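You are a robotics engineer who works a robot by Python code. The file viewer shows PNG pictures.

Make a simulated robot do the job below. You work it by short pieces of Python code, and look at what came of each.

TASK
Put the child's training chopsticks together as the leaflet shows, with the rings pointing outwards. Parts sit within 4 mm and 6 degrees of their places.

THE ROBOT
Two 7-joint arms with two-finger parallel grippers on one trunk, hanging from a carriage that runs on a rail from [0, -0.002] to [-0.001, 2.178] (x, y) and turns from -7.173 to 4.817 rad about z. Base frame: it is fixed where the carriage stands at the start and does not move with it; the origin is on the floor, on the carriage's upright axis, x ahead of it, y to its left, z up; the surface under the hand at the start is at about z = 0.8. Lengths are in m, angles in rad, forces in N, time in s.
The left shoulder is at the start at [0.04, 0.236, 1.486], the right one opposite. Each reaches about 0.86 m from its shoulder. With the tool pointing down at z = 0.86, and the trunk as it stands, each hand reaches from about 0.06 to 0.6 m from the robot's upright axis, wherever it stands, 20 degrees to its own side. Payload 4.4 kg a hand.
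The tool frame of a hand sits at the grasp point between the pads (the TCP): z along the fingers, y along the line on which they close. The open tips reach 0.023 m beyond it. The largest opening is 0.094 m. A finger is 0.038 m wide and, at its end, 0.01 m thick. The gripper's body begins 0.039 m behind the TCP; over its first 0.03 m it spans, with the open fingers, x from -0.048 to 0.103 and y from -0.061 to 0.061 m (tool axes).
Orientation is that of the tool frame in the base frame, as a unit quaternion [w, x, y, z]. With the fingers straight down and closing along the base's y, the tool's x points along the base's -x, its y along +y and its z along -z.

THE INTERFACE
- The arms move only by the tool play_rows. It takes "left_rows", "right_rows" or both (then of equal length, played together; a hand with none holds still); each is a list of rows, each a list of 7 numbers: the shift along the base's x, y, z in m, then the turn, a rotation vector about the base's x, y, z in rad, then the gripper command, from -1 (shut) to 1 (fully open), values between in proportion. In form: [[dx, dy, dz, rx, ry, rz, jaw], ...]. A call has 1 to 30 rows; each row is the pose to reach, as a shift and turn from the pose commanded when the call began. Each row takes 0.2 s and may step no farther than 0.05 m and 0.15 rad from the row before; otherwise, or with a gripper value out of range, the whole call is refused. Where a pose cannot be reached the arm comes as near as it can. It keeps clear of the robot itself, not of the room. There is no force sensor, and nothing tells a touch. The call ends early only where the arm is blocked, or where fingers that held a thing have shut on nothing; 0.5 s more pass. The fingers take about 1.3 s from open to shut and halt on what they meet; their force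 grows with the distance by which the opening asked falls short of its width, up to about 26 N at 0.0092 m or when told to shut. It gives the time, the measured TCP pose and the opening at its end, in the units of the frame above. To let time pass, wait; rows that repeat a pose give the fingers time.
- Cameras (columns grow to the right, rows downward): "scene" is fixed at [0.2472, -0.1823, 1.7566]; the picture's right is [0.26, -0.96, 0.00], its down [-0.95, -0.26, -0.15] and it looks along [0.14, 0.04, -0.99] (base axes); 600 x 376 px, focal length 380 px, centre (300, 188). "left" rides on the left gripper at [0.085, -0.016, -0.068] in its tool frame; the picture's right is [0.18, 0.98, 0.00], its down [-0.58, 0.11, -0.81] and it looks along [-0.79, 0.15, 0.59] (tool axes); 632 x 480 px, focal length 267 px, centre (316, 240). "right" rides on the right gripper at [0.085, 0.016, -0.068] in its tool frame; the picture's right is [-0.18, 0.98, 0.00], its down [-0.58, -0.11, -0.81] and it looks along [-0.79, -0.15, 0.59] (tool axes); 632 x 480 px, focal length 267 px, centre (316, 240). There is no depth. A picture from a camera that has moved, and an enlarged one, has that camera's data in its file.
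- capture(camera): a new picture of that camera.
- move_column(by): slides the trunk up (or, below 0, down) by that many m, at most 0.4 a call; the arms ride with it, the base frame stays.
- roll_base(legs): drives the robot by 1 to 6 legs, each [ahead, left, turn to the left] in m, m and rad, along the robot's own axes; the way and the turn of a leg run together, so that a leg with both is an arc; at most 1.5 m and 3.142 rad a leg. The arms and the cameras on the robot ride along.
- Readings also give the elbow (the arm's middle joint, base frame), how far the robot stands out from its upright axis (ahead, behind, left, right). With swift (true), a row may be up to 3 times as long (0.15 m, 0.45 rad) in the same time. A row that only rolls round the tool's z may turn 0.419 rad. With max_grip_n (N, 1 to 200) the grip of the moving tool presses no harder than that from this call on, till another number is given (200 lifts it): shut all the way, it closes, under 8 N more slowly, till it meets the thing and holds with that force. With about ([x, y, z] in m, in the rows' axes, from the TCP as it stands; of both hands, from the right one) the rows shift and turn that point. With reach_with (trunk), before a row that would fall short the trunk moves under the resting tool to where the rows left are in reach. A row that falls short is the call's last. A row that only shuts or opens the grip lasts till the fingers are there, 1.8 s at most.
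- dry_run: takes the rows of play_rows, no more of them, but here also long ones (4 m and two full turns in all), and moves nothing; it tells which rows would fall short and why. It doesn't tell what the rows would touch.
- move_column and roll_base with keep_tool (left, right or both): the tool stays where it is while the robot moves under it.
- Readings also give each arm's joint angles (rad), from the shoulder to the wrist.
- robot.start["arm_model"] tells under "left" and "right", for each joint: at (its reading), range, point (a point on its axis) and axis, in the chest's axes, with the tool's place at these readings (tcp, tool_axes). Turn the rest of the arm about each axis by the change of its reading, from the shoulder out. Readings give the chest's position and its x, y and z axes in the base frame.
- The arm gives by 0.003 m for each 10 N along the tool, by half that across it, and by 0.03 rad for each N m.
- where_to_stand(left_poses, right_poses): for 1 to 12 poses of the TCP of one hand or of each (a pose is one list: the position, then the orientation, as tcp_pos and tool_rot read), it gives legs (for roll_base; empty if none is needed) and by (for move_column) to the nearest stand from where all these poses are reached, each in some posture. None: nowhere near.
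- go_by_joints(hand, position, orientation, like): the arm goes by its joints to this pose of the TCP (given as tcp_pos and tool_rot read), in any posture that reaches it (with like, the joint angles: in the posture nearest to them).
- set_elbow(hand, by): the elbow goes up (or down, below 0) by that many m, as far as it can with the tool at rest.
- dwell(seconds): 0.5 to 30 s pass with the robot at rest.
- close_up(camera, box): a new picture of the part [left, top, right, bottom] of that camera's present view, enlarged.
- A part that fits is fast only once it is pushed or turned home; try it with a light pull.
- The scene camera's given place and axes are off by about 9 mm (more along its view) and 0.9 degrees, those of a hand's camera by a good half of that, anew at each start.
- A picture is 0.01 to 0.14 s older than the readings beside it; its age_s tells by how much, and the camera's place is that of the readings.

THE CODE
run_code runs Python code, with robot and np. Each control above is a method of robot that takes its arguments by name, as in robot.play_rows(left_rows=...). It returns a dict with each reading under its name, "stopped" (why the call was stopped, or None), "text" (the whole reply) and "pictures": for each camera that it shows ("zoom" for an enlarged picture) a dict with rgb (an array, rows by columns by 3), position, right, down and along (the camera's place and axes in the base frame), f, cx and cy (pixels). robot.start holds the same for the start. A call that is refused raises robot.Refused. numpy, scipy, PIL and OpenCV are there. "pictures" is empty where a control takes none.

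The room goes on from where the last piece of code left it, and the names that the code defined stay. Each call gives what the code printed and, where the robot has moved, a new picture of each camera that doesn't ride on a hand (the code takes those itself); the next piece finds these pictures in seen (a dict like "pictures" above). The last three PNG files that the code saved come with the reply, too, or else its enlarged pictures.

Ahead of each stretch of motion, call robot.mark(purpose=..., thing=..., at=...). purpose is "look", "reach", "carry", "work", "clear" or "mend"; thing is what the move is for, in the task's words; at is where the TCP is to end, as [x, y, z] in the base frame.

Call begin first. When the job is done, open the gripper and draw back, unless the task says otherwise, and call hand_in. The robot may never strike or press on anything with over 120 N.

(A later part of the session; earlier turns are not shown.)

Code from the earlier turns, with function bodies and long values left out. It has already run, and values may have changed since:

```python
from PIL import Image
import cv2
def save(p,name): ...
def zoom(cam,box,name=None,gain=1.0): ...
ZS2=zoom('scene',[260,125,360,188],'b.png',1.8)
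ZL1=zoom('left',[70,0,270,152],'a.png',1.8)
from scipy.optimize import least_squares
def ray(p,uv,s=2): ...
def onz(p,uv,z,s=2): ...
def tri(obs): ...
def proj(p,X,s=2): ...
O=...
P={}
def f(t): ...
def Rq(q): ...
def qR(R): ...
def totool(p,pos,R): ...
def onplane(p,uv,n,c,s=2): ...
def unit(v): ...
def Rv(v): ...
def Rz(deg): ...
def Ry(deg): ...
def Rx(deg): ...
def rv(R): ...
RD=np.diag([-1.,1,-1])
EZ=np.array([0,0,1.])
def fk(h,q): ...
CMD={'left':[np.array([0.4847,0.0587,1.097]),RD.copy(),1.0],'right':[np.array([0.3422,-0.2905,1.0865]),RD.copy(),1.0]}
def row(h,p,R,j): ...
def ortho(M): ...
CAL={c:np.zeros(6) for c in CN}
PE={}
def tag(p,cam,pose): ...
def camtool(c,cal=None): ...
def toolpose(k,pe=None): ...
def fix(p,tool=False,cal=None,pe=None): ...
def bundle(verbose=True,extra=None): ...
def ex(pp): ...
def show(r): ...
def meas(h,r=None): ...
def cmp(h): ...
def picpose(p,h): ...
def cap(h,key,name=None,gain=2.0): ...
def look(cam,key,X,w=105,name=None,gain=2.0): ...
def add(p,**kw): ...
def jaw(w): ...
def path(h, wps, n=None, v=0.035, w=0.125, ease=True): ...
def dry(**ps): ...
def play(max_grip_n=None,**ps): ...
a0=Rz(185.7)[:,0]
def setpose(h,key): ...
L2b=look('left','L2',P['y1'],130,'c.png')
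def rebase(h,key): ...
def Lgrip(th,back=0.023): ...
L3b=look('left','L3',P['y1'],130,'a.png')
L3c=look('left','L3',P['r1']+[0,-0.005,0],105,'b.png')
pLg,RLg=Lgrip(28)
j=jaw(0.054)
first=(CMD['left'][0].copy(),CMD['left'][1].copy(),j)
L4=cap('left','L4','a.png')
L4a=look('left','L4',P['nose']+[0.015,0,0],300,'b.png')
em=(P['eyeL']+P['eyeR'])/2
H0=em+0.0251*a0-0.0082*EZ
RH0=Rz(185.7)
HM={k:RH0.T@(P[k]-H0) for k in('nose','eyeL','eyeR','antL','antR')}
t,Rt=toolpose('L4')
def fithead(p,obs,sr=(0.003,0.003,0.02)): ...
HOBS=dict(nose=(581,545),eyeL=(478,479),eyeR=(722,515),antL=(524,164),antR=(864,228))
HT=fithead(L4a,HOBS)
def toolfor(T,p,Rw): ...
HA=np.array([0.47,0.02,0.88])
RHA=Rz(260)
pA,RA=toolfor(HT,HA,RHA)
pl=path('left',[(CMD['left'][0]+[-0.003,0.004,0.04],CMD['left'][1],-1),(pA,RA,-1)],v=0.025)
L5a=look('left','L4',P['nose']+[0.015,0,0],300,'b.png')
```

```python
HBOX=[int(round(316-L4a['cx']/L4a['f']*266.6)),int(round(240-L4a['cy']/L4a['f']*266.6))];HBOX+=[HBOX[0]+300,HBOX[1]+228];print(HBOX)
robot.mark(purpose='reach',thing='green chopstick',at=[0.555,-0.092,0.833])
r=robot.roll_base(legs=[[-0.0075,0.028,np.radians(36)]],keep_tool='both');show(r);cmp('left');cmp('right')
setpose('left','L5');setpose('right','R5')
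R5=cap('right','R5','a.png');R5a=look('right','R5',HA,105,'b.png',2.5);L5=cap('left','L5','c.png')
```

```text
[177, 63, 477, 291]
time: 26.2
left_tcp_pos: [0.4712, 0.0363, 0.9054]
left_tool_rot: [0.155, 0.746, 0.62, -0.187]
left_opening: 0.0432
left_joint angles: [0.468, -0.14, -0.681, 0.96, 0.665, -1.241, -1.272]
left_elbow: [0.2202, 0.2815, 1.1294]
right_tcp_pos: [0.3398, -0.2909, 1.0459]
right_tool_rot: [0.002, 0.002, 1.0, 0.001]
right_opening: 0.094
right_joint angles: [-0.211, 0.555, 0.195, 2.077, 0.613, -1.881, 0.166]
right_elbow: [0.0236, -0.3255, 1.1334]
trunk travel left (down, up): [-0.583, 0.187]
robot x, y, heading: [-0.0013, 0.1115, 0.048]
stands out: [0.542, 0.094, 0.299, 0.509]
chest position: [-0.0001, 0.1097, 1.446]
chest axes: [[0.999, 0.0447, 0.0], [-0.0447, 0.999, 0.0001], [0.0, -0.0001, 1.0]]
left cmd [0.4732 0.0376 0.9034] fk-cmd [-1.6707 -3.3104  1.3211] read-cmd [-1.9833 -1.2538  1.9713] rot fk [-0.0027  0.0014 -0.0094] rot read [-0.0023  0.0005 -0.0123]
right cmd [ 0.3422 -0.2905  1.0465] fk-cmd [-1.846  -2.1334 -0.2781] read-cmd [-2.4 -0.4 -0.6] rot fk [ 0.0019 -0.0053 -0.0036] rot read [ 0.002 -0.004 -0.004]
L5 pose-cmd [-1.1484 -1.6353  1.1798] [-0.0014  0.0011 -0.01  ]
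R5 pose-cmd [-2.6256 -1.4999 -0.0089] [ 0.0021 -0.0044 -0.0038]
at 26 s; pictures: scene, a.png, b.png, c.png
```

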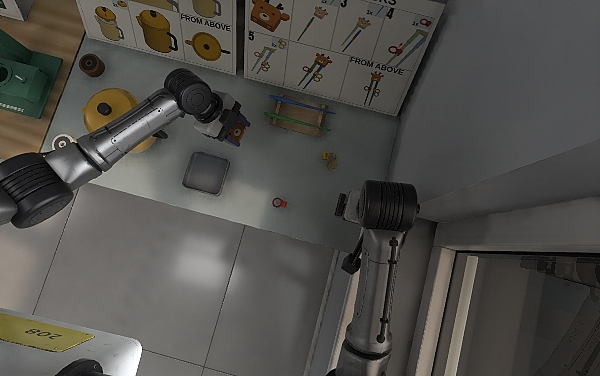

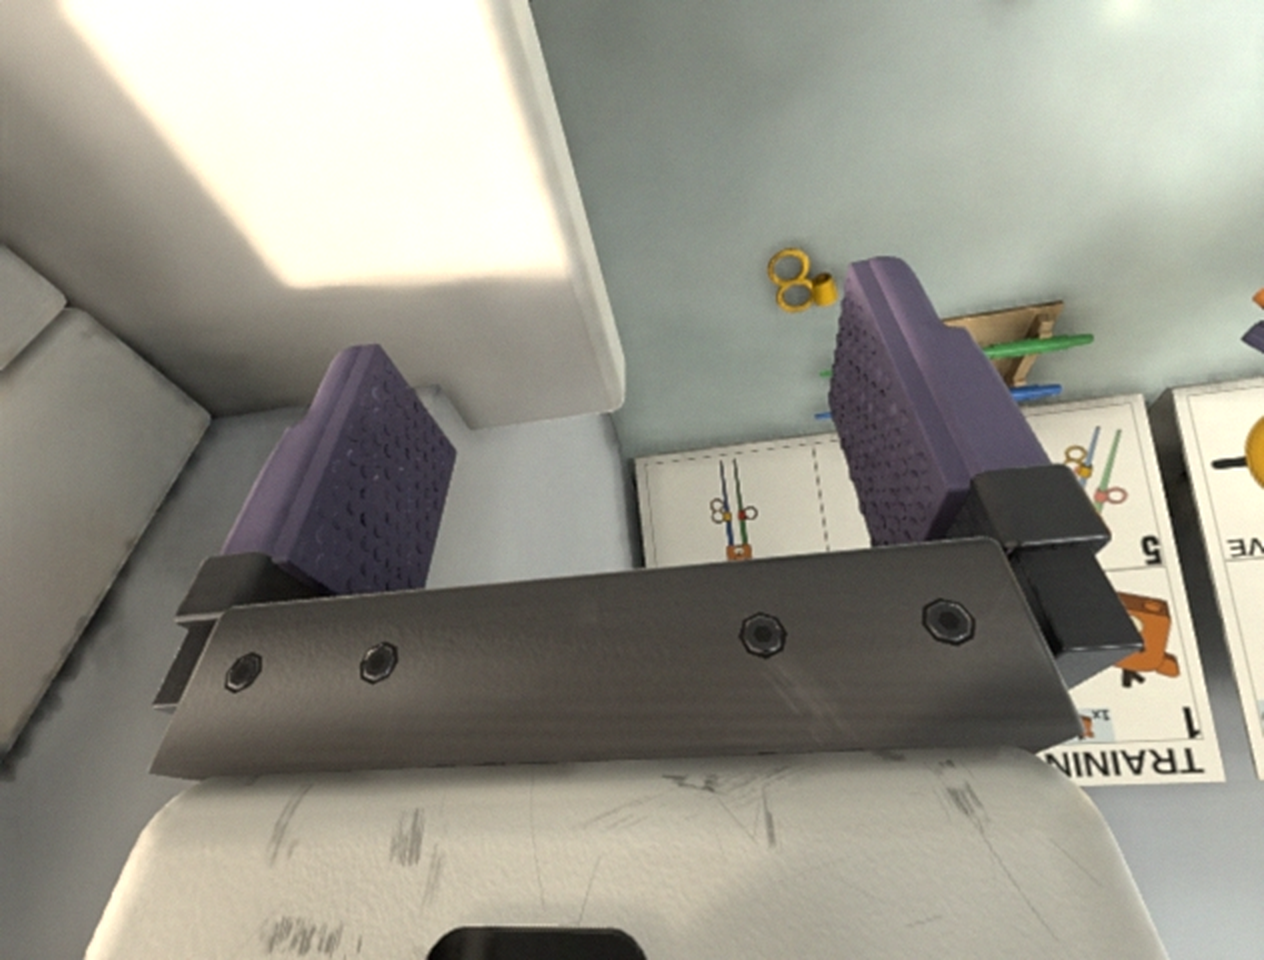

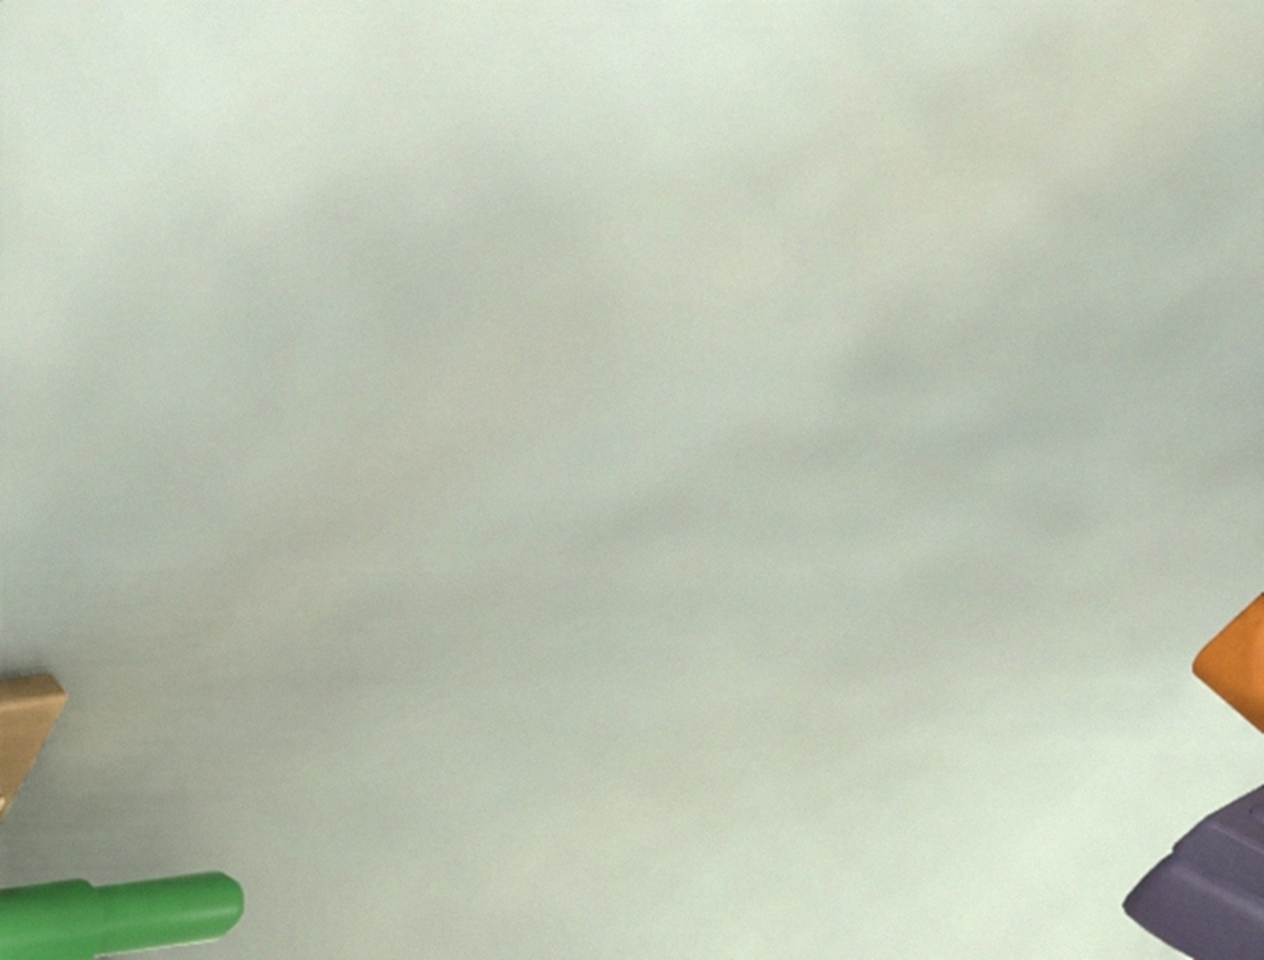

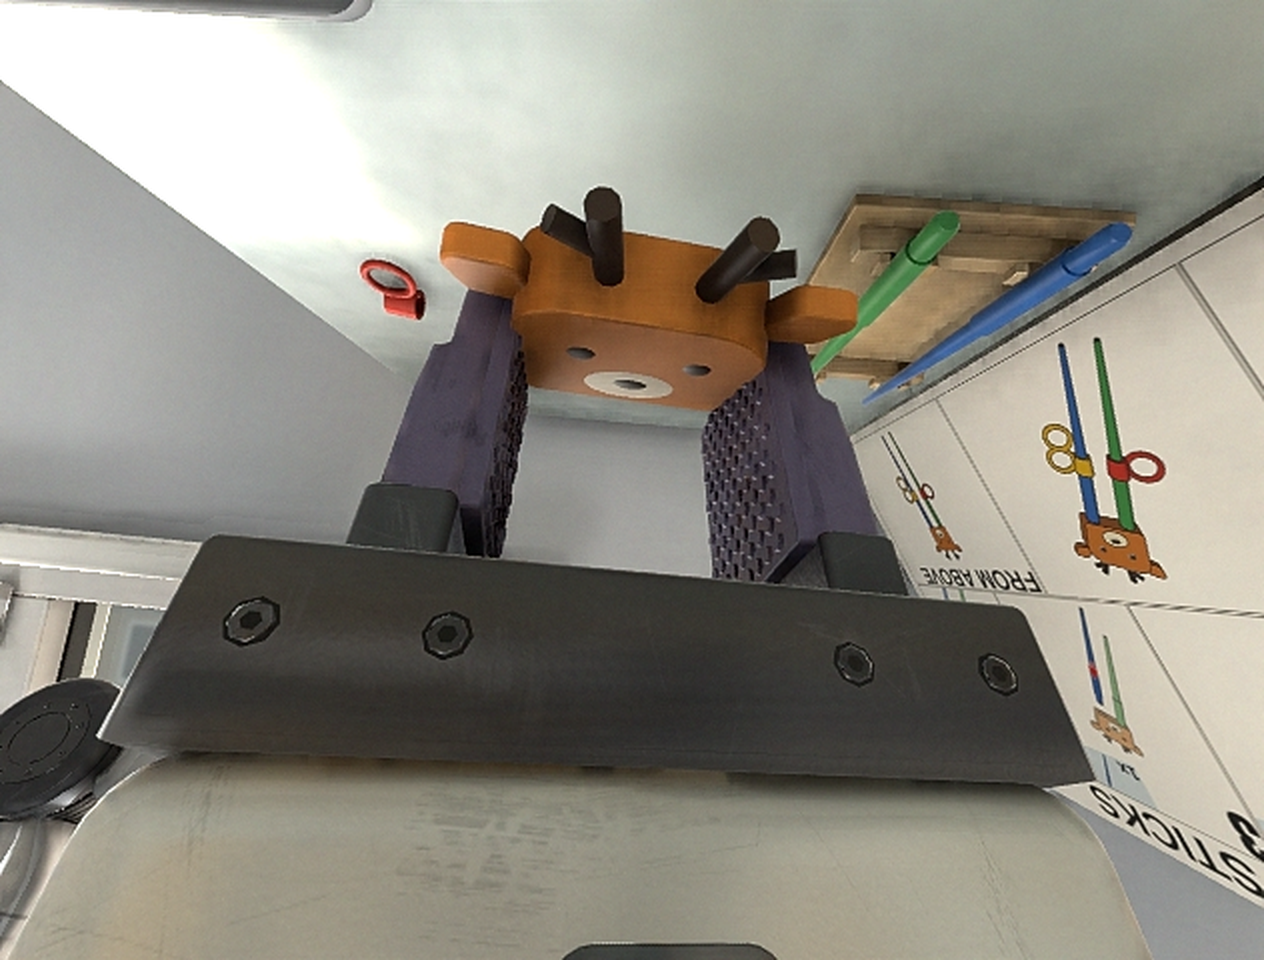

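```python
add(L5,r1=(388,279),gend=(947,223),bend=(1122,234),btip=(864,403))
bundle(False,ex);print(PE['L5'],[(k,P[k]) for k in('gtip','gstep','gsh','gend','btip','bstep','bend')])
rebase('right','R5');rebase('left','L5')
def stickframe(c):
    a=unit(P[c+'tip']-P[c+'end']);y=unit(np.cross(EZ,a));Rs=np.c_[a,y,np.cross(a,y)]
    o=P[c+'end']+a*((P[c+'step']-P[c+'end'])@a-0.048)
    return o,Rs
def stickgrip(c,lat,th=6):
    o,Rs=stickframe(c)
    Rg=Rs@Rx(lat)@Rz(180)@RD@Ry(-th)
    fc=o+Rs@Rx(lat)@np.array([0.051,0,-0.0045])
    return fc-Rg@np.array([-0.0187,0,0.0228]),Rg
pG,RG=stickgrip('g',0);print(pG,RG)
pr=path('right',[(np.array([0.385,-0.215,1.02]),Rz(25)@RD,jaw(0.07)),(pG+0.045*EZ,RG,jaw(0.032))]);print(len(pr),dry(right=pr+[(pG,RG,0)]))
robot.mark(purpose='reach',thing='green chopstick',at=pG.tolist())
r=play(right=pr)
setpose('right','R6');R6=cap('right','R6','a.png');R6a=look('right','R6',HA,105,'b.png',2.5);L6=cap('left','L5','c.png')
```

```text
r1 pred err [3.1402 0.0853]
gend pred err [3.8903 0.2276]
bend pred err [1.6689 1.4752]
btip pred err [2.0215 0.2315]
[ 0.0005 -0.0001 -0.     -0.     -0.0004  0.0003] [('gtip', array([ 0.5578, -0.1865,  0.8167])), ('gstep', array([ 0.5567, -0.0697,  0.8204])), ('gsh', array([ 0.5564, -0.0216,  0.8215])), ('gend', array([ 0.5566, -0.006 ,  0.8211])), ('btip', array([ 0.605 , -0.1865,  0.8167])), ('bstep', array([ 0.6049, -0.0696,  0.8205])), ('bend', array([ 0.6053, -0.0059,  0.821 ]))]
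[ 0.5572 -0.094   0.8352] [[ 0.0067 -1.     -0.0009]
 [-0.9917 -0.0068  0.1285]
 [-0.1285  0.     -0.9917]]
15 every row is in reach
time: 29.8
left_tcp_pos: [0.471, 0.0361, 0.9052]
left_tool_rot: [0.154, 0.745, 0.622, -0.187]
left_opening: 0.0432
left_joint angles: [0.468, -0.14, -0.681, 0.958, 0.665, -1.239, -1.274]
left_elbow: [0.2202, 0.2815, 1.1294]
right_tcp_pos: [0.5581, -0.0936, 0.8816]
right_tool_rot: [-0.047, 0.707, -0.704, -0.045]
right_opening: 0.0327
right_joint angles: [0.564, 0.333, -0.719, 0.965, 0.747, -1.244, -1.225]
right_elbow: [0.2657, -0.2169, 1.1517]
right joints allow a turn about the tool's z of: [4.887, -1.92]
trunk travel left (down, up): [-0.583, 0.187]
robot x, y, heading: [-0.0012, 0.1115, 0.048]
stands out: [0.597, 0.094, 0.299, 0.418]
chest position: [-0.0002, 0.1095, 1.4465]
chest axes: [[0.999, 0.0447, -0.0001], [-0.0447, 0.999, -0.0001], [0.0001, 0.0001, 1.0]]
left cmd [0.4725 0.0359 0.9046] fk-cmd [-1.1234 -1.7207 -0.0092] read-cmd [-1.51    0.2315  0.612 ] rot fk [-0.0014 -0.0001 -0.0003] rot read [0.001  0.002  0.0012]
right cmd [ 0.5572 -0.094   0.8802] fk-cmd [ 0.6115 -1.7088 -0.1334] read-cmd [0.9253 0.4255 1.4281] rot fk [ 0.0007 -0.0034 -0.0002] rot read [ 0.0014 -0.0031 -0.0027]
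R6 pose-cmd [ 0.8946 -0.5325  0.6041] [ 0.0008 -0.0032 -0.0009]
at 30 s; pictures: scene, a.png, b.png, c.png
```

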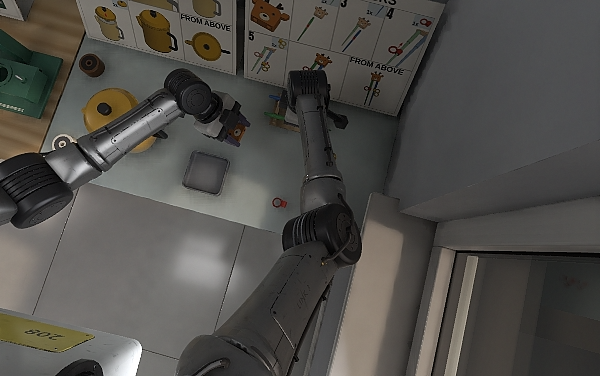

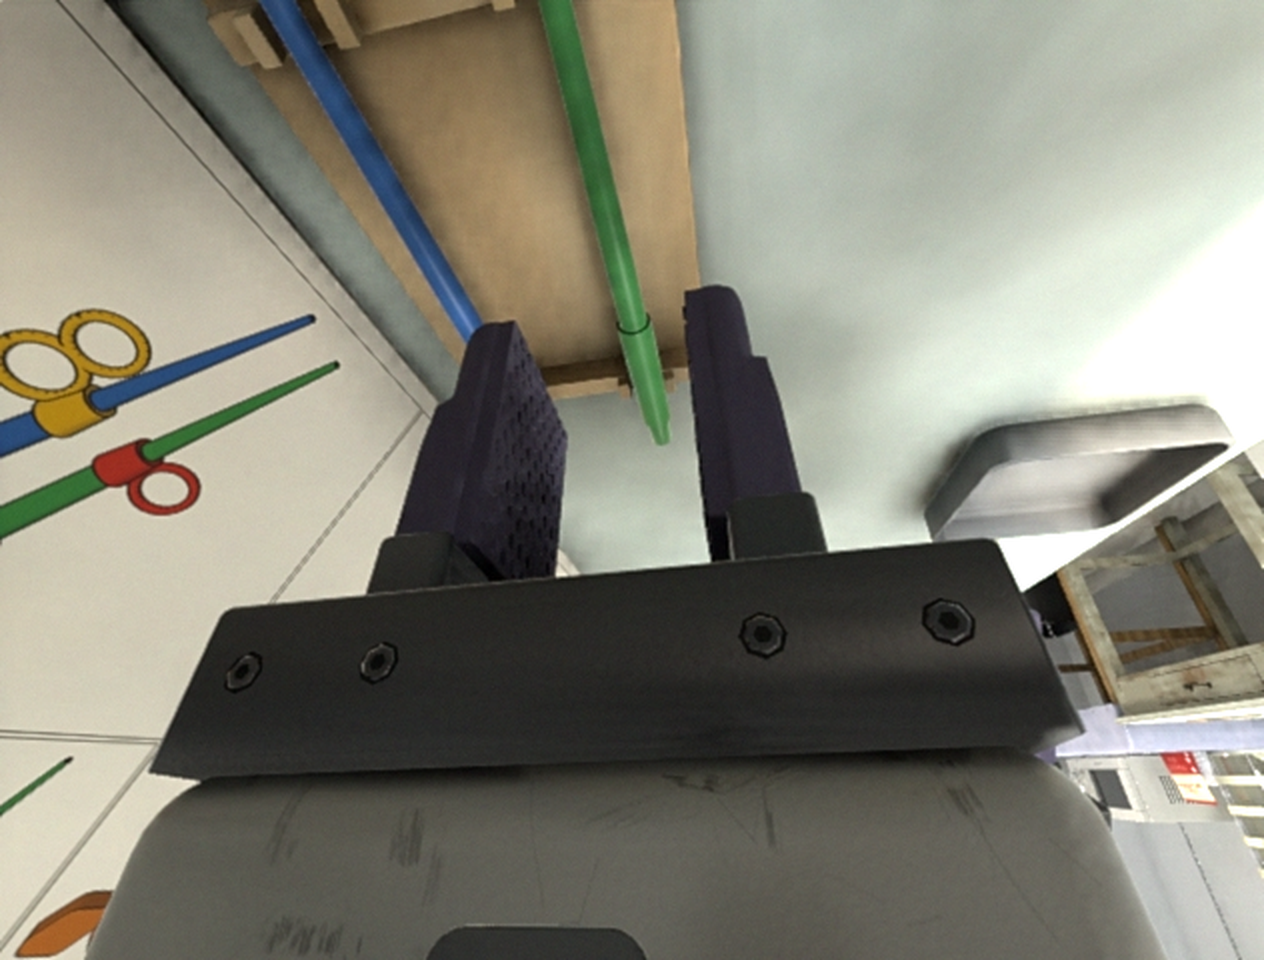

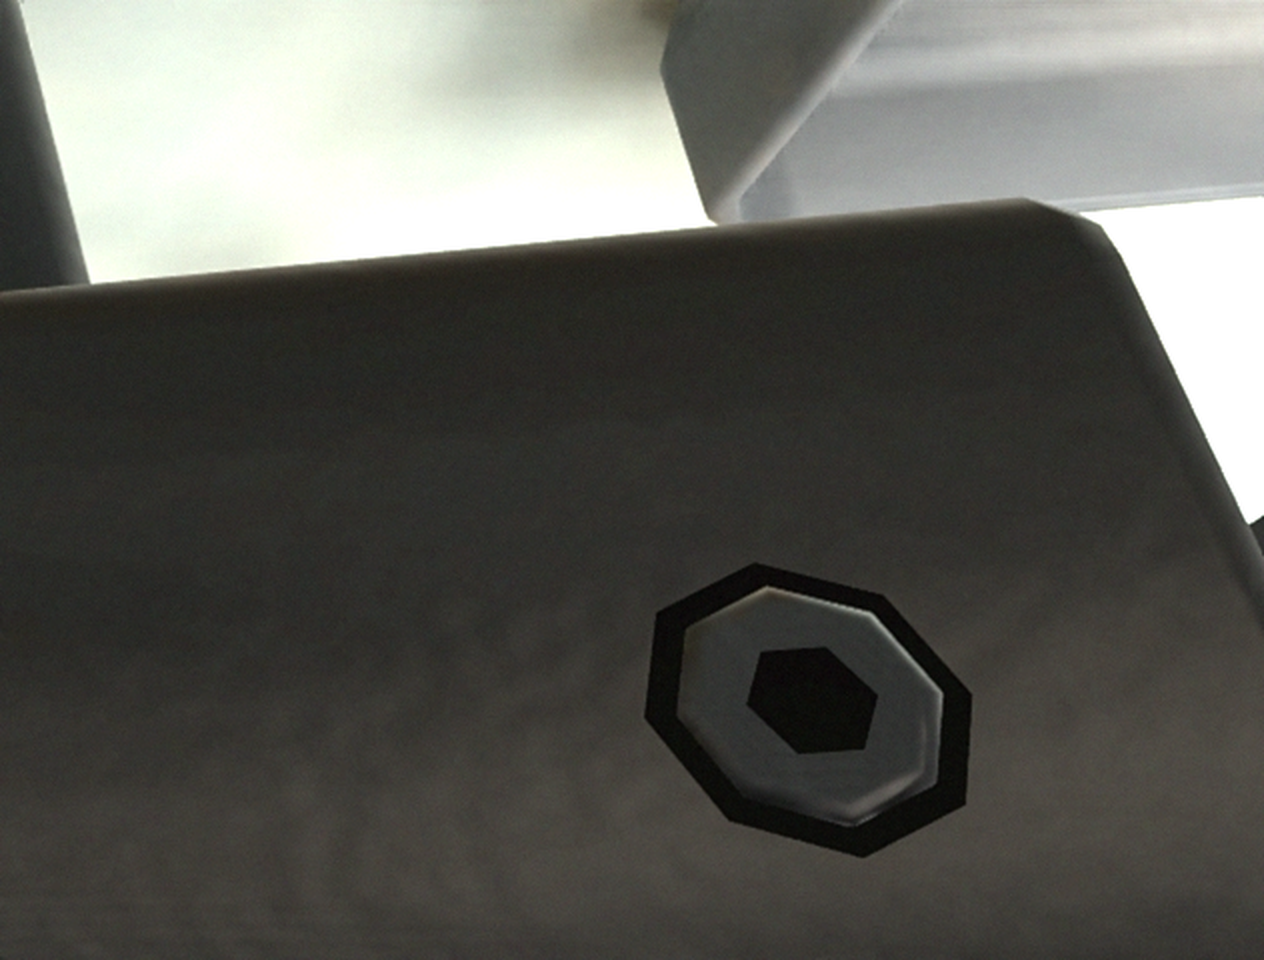

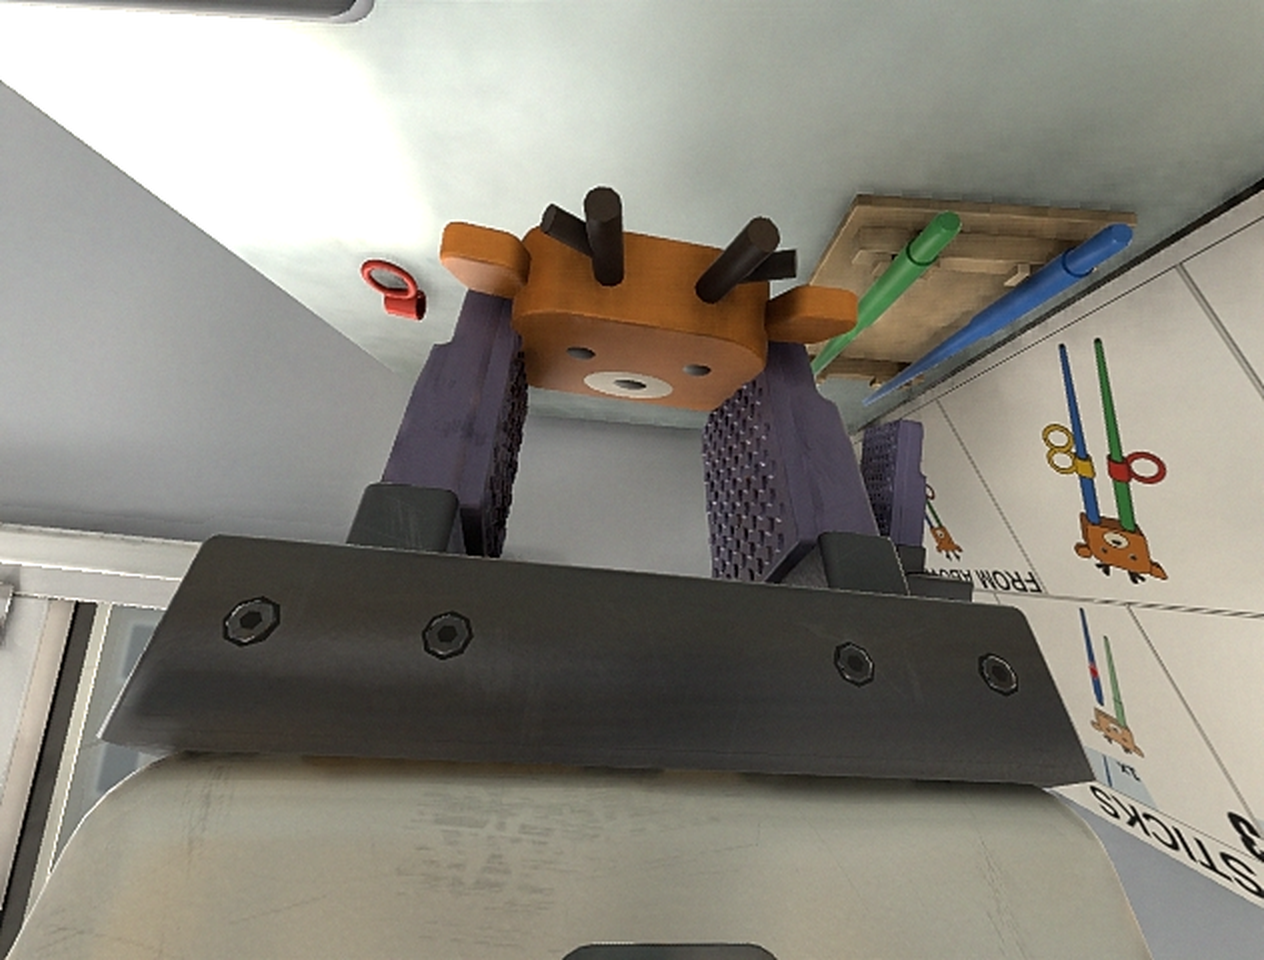

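```python
TH=np.linspace(0,2*np.pi,49)
def circ(s,r,y=0): return np.c_[np.full(49,s),y+r*np.cos(TH),r*np.sin(TH)]
SP=[(-0.016,0.0028),(-0.014,0.004),(0,0.004),(0,0.0052),(0.048,0.005),(0.048,0.004),(0.163,0.002),(0.165,0.001)]
def revolve(prof,cam):
    # cam: camera position in the part's frame; circles and outline
    out=[circ(s,r) for s,r in prof];d=np.hypot(cam[1],cam[2]);ph=np.arctan2(cam[2],cam[1])
    for (s0,r0),(s1,r1) in zip(prof[:-1],prof[1:]):
        if s1==s0: continue
        c=(r0+(r1-r0)*(cam[0]-s0)/(s1-s0))/d
        if abs(c)<1:
            for sg in(1,-1):
                an=ph+sg*np.arccos(c);out.append(np.array([[s,r*np.cos(an),r*np.sin(an)] for s,r in((s0,r0),(s1,r1))]))
    return out
def stickcurves(q,o,Rs): return [o+c@Rs.T for c in revolve(SP,Rs.T@(q['position']-o))]
def headcurves(q,o,Rh):
    cs=[circ(0,r,y) for r in(0.004,0.0055) for y in(-.013,.013)]+[np.array([[0,y,z] for y,z in((-.0215,-.008),(.0215,-.008),(.0215,.008),(-.0215,.008),(-.0215,-.008))])]
    cs+=[HM[k]+np.c_[0.0025*np.cos(TH),0.0025*np.sin(TH),0*TH] for k in('nose','eyeL','eyeR')]+[HM[k]+circ(0,0.0025) for k in('antL','antR')]
    return [o+c@Rh.T for c in cs]
def over(q,curves,name,gain=2.0):
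    im=cv2.resize(np.clip(q['rgb']*float(gain),0,255).astype(np.uint8),None,fx=2,fy=2,interpolation=cv2.INTER_CUBIC)
    for c in curves:
        if ((c-q['position'])@q['along']).min()<0.005:
            c=np.linspace(c[0],c[-1],30);c=c[(c-q['position'])@q['along']>0.005]
            if len(c)<2: continue
        cv2.polylines(im,[np.int32((proj(q,c)-0.5)*8)],False,(255,0,255),1,cv2.LINE_AA,3)
    Image.fromarray(im).save(name)
o,Rs=stickframe('g');ob,Rb=stickframe('b')
R6b=look('right','R6',o+Rs@[0.055,0,0],200);q=fix(R6b);over(q,stickcurves(q,o,Rs)+stickcurves(q,ob,Rb),'a.png')
q=fix(ZL1);over(q,stickcurves(q,o,Rs)+stickcurves(q,ob,Rb),'b.png')
L6b=look('left','L5',(o+ob)/2+Rs@[0.03,0,0],190);q=fix(L6b);over(q,stickcurves(q,o,Rs)+stickcurves(q,ob,Rb),'c.png')
```

```text
at 30 s; pictures: a.png, b.png, c.png
```

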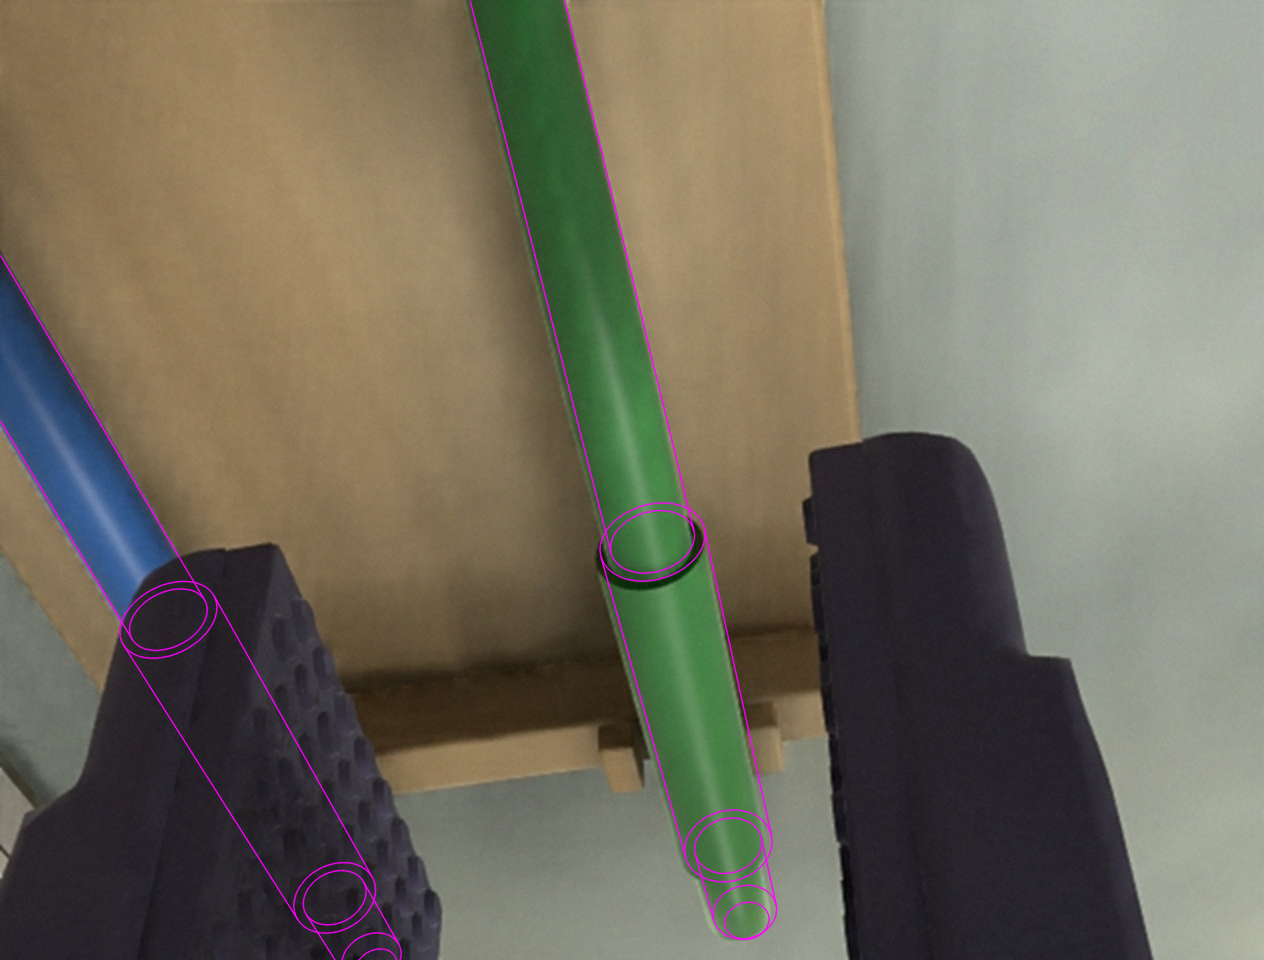

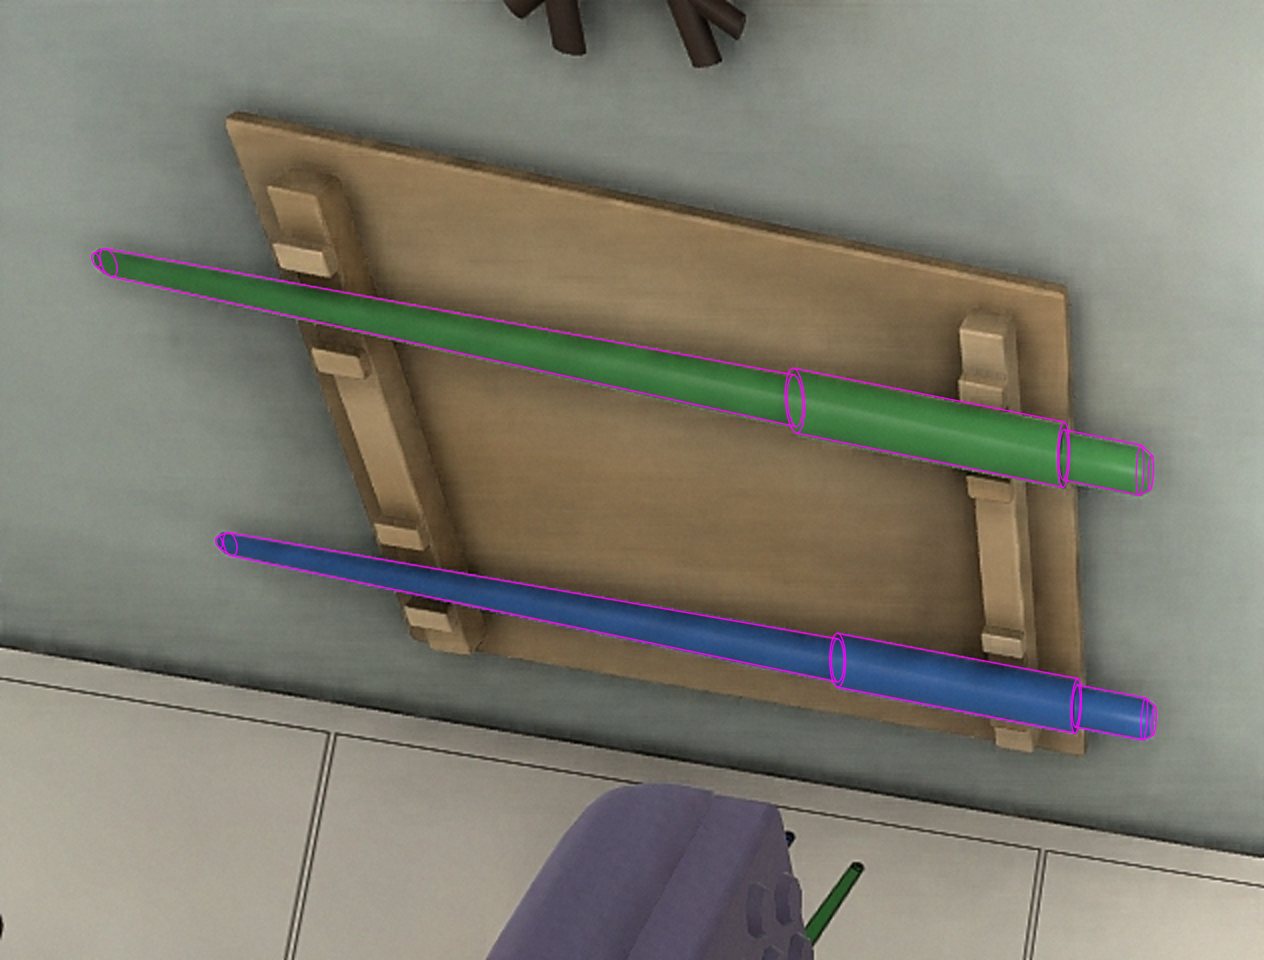

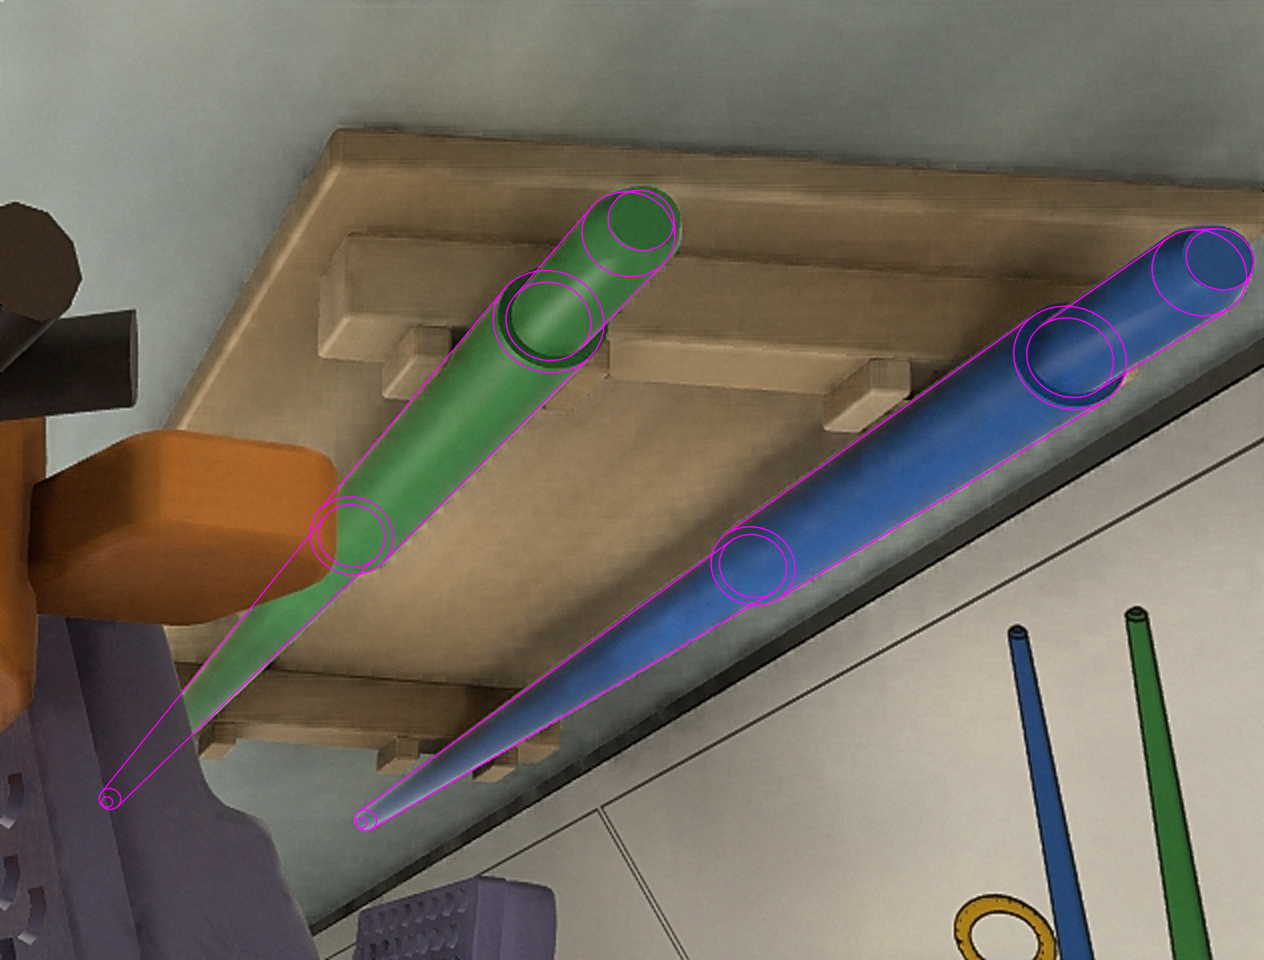

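```python
SP=[(-0.016,0.0028),(-0.0145,0.004),(0,0.004),(0,0.005),(0.048,0.005),(0.048,0.004),(0.163,0.002),(0.165,0.001)]
add(R6b,gstep=(649,551));bundle(False,ex);print(PE['R6']);rebase('right','R6')
pG,RG=stickgrip('g',0);pG=pG-0.0007*EZ
robot.mark(purpose='reach',thing='green chopstick',at=pG.tolist())
r=play(right=path('right',[(pG,RG,jaw(0.022))],n=5)+[(pG,RG,-1)])
setpose('right','R7');o,Rs=stickframe('g')
R7=cap('right','R7');q=fix(R7);over(q,stickcurves(q,o,Rs)+stickcurves(q,ob,Rb),'a.png')
L7=look('left','L5',(o+ob)/2+Rs@[0.03,0,0],190);q=fix(L7);over(q,stickcurves(q,o,Rs)+stickcurves(q,ob,Rb),'c.png')
```

```text
gstep pred err [ 6.4899 -3.6118]
[-0.0003 -0.0001 -0.0001 -0.      0.0001  0.    ]
time: 32.0
left_tcp_pos: [0.4712, 0.0363, 0.9053]
left_tool_rot: [0.155, 0.745, 0.622, -0.186]
left_opening: 0.0432
left_joint angles: [0.468, -0.14, -0.681, 0.958, 0.665, -1.241, -1.274]
left_elbow: [0.2202, 0.2815, 1.1294]
right_tcp_pos: [0.5561, -0.0935, 0.8332]
right_tool_rot: [-0.043, 0.708, -0.704, -0.047]
right_opening: 0.0064
right_joint angles: [0.6, 0.241, -0.723, 0.695, 0.754, -1.101, -1.339]
right_elbow: [0.2813, -0.1803, 1.1529]
right joints allow a turn about the tool's z of: [4.712, -1.745]
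trunk travel left (down, up): [-0.583, 0.187]
robot x, y, heading: [-0.0013, 0.1115, 0.048]
stands out: [0.596, 0.094, 0.299, 0.382]
chest position: [-0.0002, 0.1096, 1.4465]
chest axes: [[0.999, 0.0448, 0.0], [-0.0448, 0.999, 0.0], [0.0, 0.0, 1.0]]
left cmd [0.4725 0.0359 0.9046] fk-cmd [-1.3526 -1.38   -0.0151] read-cmd [-1.31    0.4315  0.712 ] rot fk [-0.0004  0.0013 -0.0011] rot read [ 0.0007 -0.0007  0.0019]
right cmd [ 0.5574 -0.094   0.8346] fk-cmd [-1.8595 -0.6584 -2.1712] read-cmd [-1.3074  0.4672 -1.3893] rot fk [-0.001   0.0058  0.0003] rot read [-0.0015  0.0053 -0.0009]
R7 pose-cmd [-1.5934  0.5785 -1.4684] [-0.0005  0.0057 -0.0003]
at 32 s; pictures: scene, a.png, c.png
```

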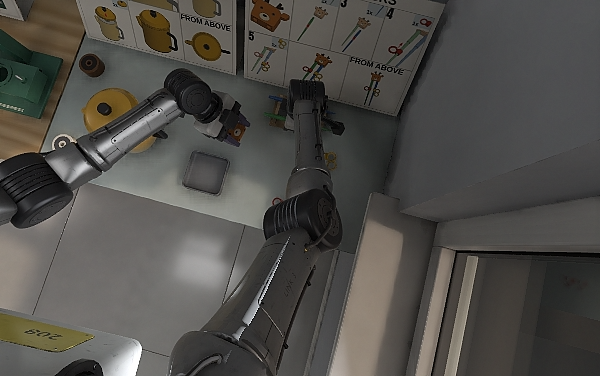

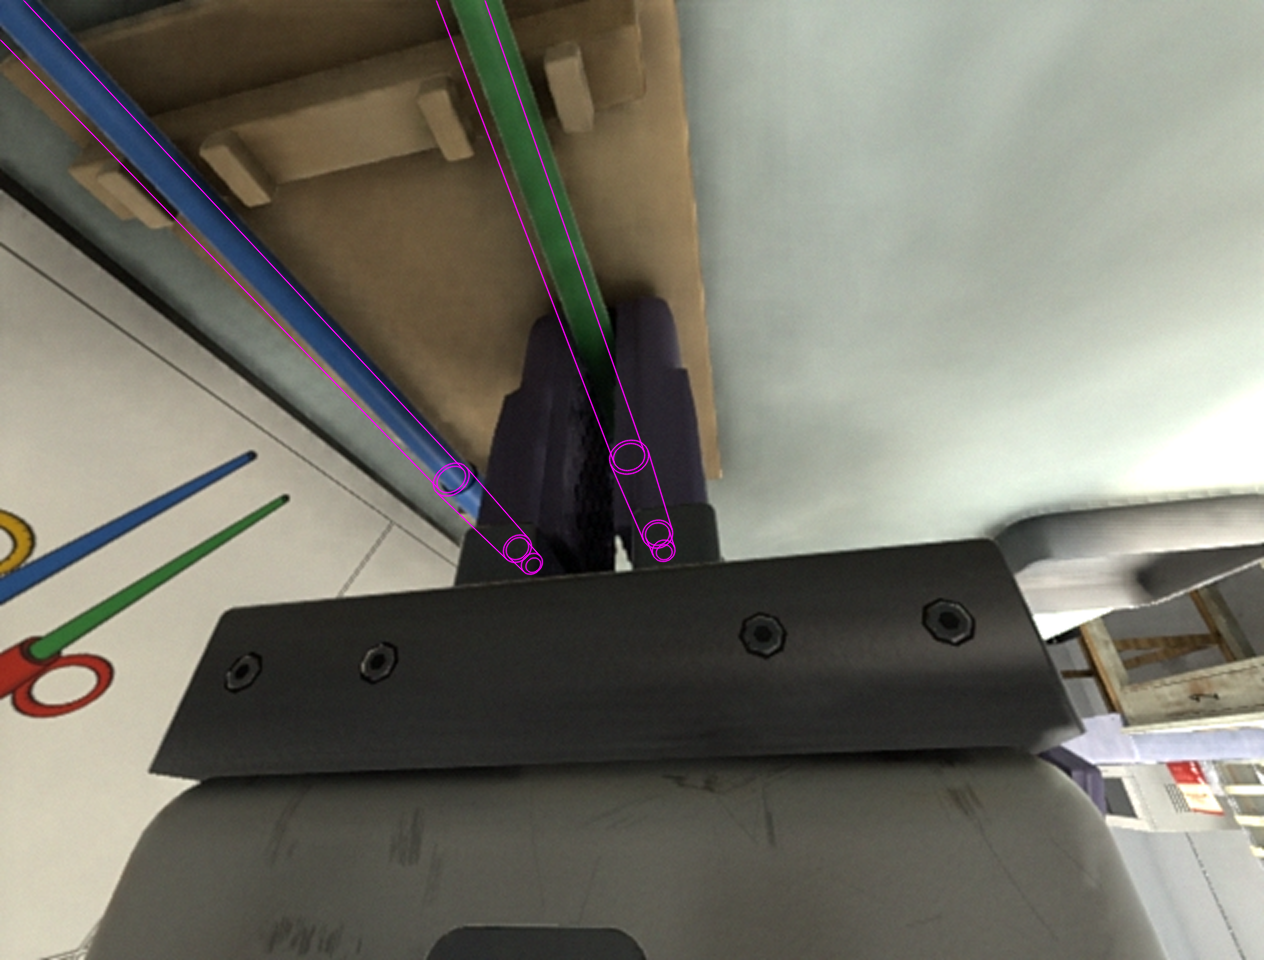

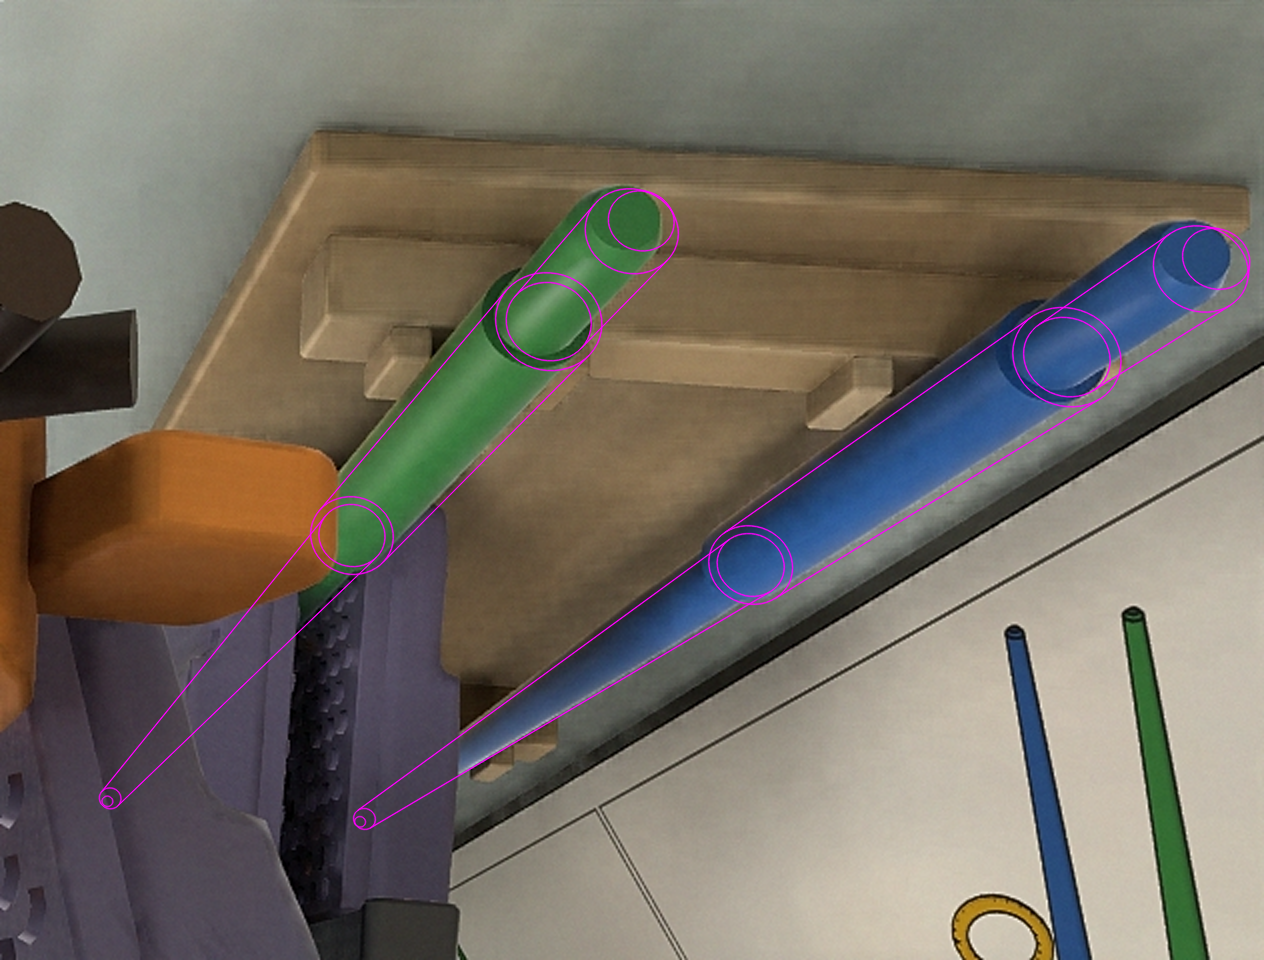

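```python
t,Rt=toolpose('R7');ST=[Rt.T@(o-t),Rt.T@Rs];print(ST)
def centre(T):
    a=T[1][:,0].copy();a[1]=0;a=unit(a);y=np.array([0,-1.,0]);return [T[0]*[1,0,1],np.c_[a,y,np.cross(a,y)]]
ST=centre(ST)
def inworld(T,key):
    t,Rt=toolpose(key);return t+Rt@T[0],Rt@T[1]
Hc,RHc=inworld(HT,'L5');print(Hc,RHc)
def ins(s,side,dy=0,dz=0): return (*toolfor(ST,Hc+RHc@[s,side*0.013+dy,dz],RHc),-1)
c=CMD['right']
pr=path('right',[(c[0]+[0,-0.002,0.03],c[1],-1),ins(0.058,-1,0.03),ins(0.045,-1),ins(0.032,-1)],v=0.02);print(len(pr),dry(right=pr))
robot.mark(purpose='carry',thing='green chopstick',at=ins(0,-1)[0].tolist())
r=play(right=pr)
def views(kr,kl,side,extra=None,ws=100):
    Hc,RHc=inworld(HT,kl);o,Rs=inworld(ST,kr);out=[]
    for cam,key,X,w,n in(('scene','S',Hc+RHc@[0.03,0,0],ws,'a.png'),('left',kl,Hc+RHc@[0.0,0,0.004],160,'b.png'),('right',kr,o+Rs@[0.075,0,0],340,'c.png')):
        p=look(cam,key,X,w);q=fix(p);over(q,stickcurves(q,o,Rs)+headcurves(q,Hc,RHc),n,2.5);out.append(p)
    return out
setpose('right','R8');V8=views('R8','L5',-1)
```

```text
[array([-0.0696, -0.0016,  0.0214]), array([[ 0.9946, -0.001 , -0.1041],
       [-0.0004, -1.    ,  0.0057],
       [-0.1041, -0.0056, -0.9946]])]
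[0.4693 0.0183 0.8812] [[-0.1831  0.9831  0.0007]
 [-0.9831 -0.1831  0.0014]
 [ 0.0015 -0.0004  1.    ]]
11 every row is in reach
time: 34.7
left_tcp_pos: [0.4711, 0.0362, 0.9053]
left_tool_rot: [0.155, 0.745, 0.621, -0.187]
left_opening: 0.0432
left_joint angles: [0.468, -0.14, -0.681, 0.958, 0.665, -1.239, -1.274]
left_elbow: [0.2202, 0.2815, 1.1294]
right_tcp_pos: [0.4367, -0.0826, 0.8955]
right_tool_rot: [0.037, -0.639, 0.767, 0.033]
right_opening: 0.0064
right_joint angles: [0.253, 0.485, -0.695, 1.538, 0.611, -1.374, -0.768]
right_elbow: [0.1663, -0.274, 1.1252]
right joints allow a turn about the tool's z of: [3.316, -2.618]
trunk travel left (down, up): [-0.583, 0.187]
robot x, y, heading: [-0.0013, 0.1115, 0.048]
stands out: [0.541, 0.094, 0.299, 0.475]
chest position: [-0.0002, 0.1096, 1.4465]
chest axes: [[0.999, 0.0447, -0.0001], [-0.0447, 0.999, -0.0001], [0.0001, 0.0001, 1.0]]
left cmd [0.4725 0.0359 0.9046] fk-cmd [-1.1234 -1.6207 -0.0092] read-cmd [-1.41    0.3315  0.712 ] rot fk [-0.0014 -0.0001 -0.0003] rot read [-0.0009  0.0004  0.0001]
right cmd [ 0.4375 -0.081   0.8954] fk-cmd [-2.4725 -0.9418 -1.1713] read-cmd [-0.8484 -1.6237  0.0855] rot fk [0.0004 0.0035 0.0029] rot read [-0.003   0.0035  0.0027]
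R8 pose-cmd [-1.6547 -0.8326 -0.306 ] [-0.0011  0.0035  0.0024]
at 35 s; pictures: scene, a.png, b.png, c.png
```

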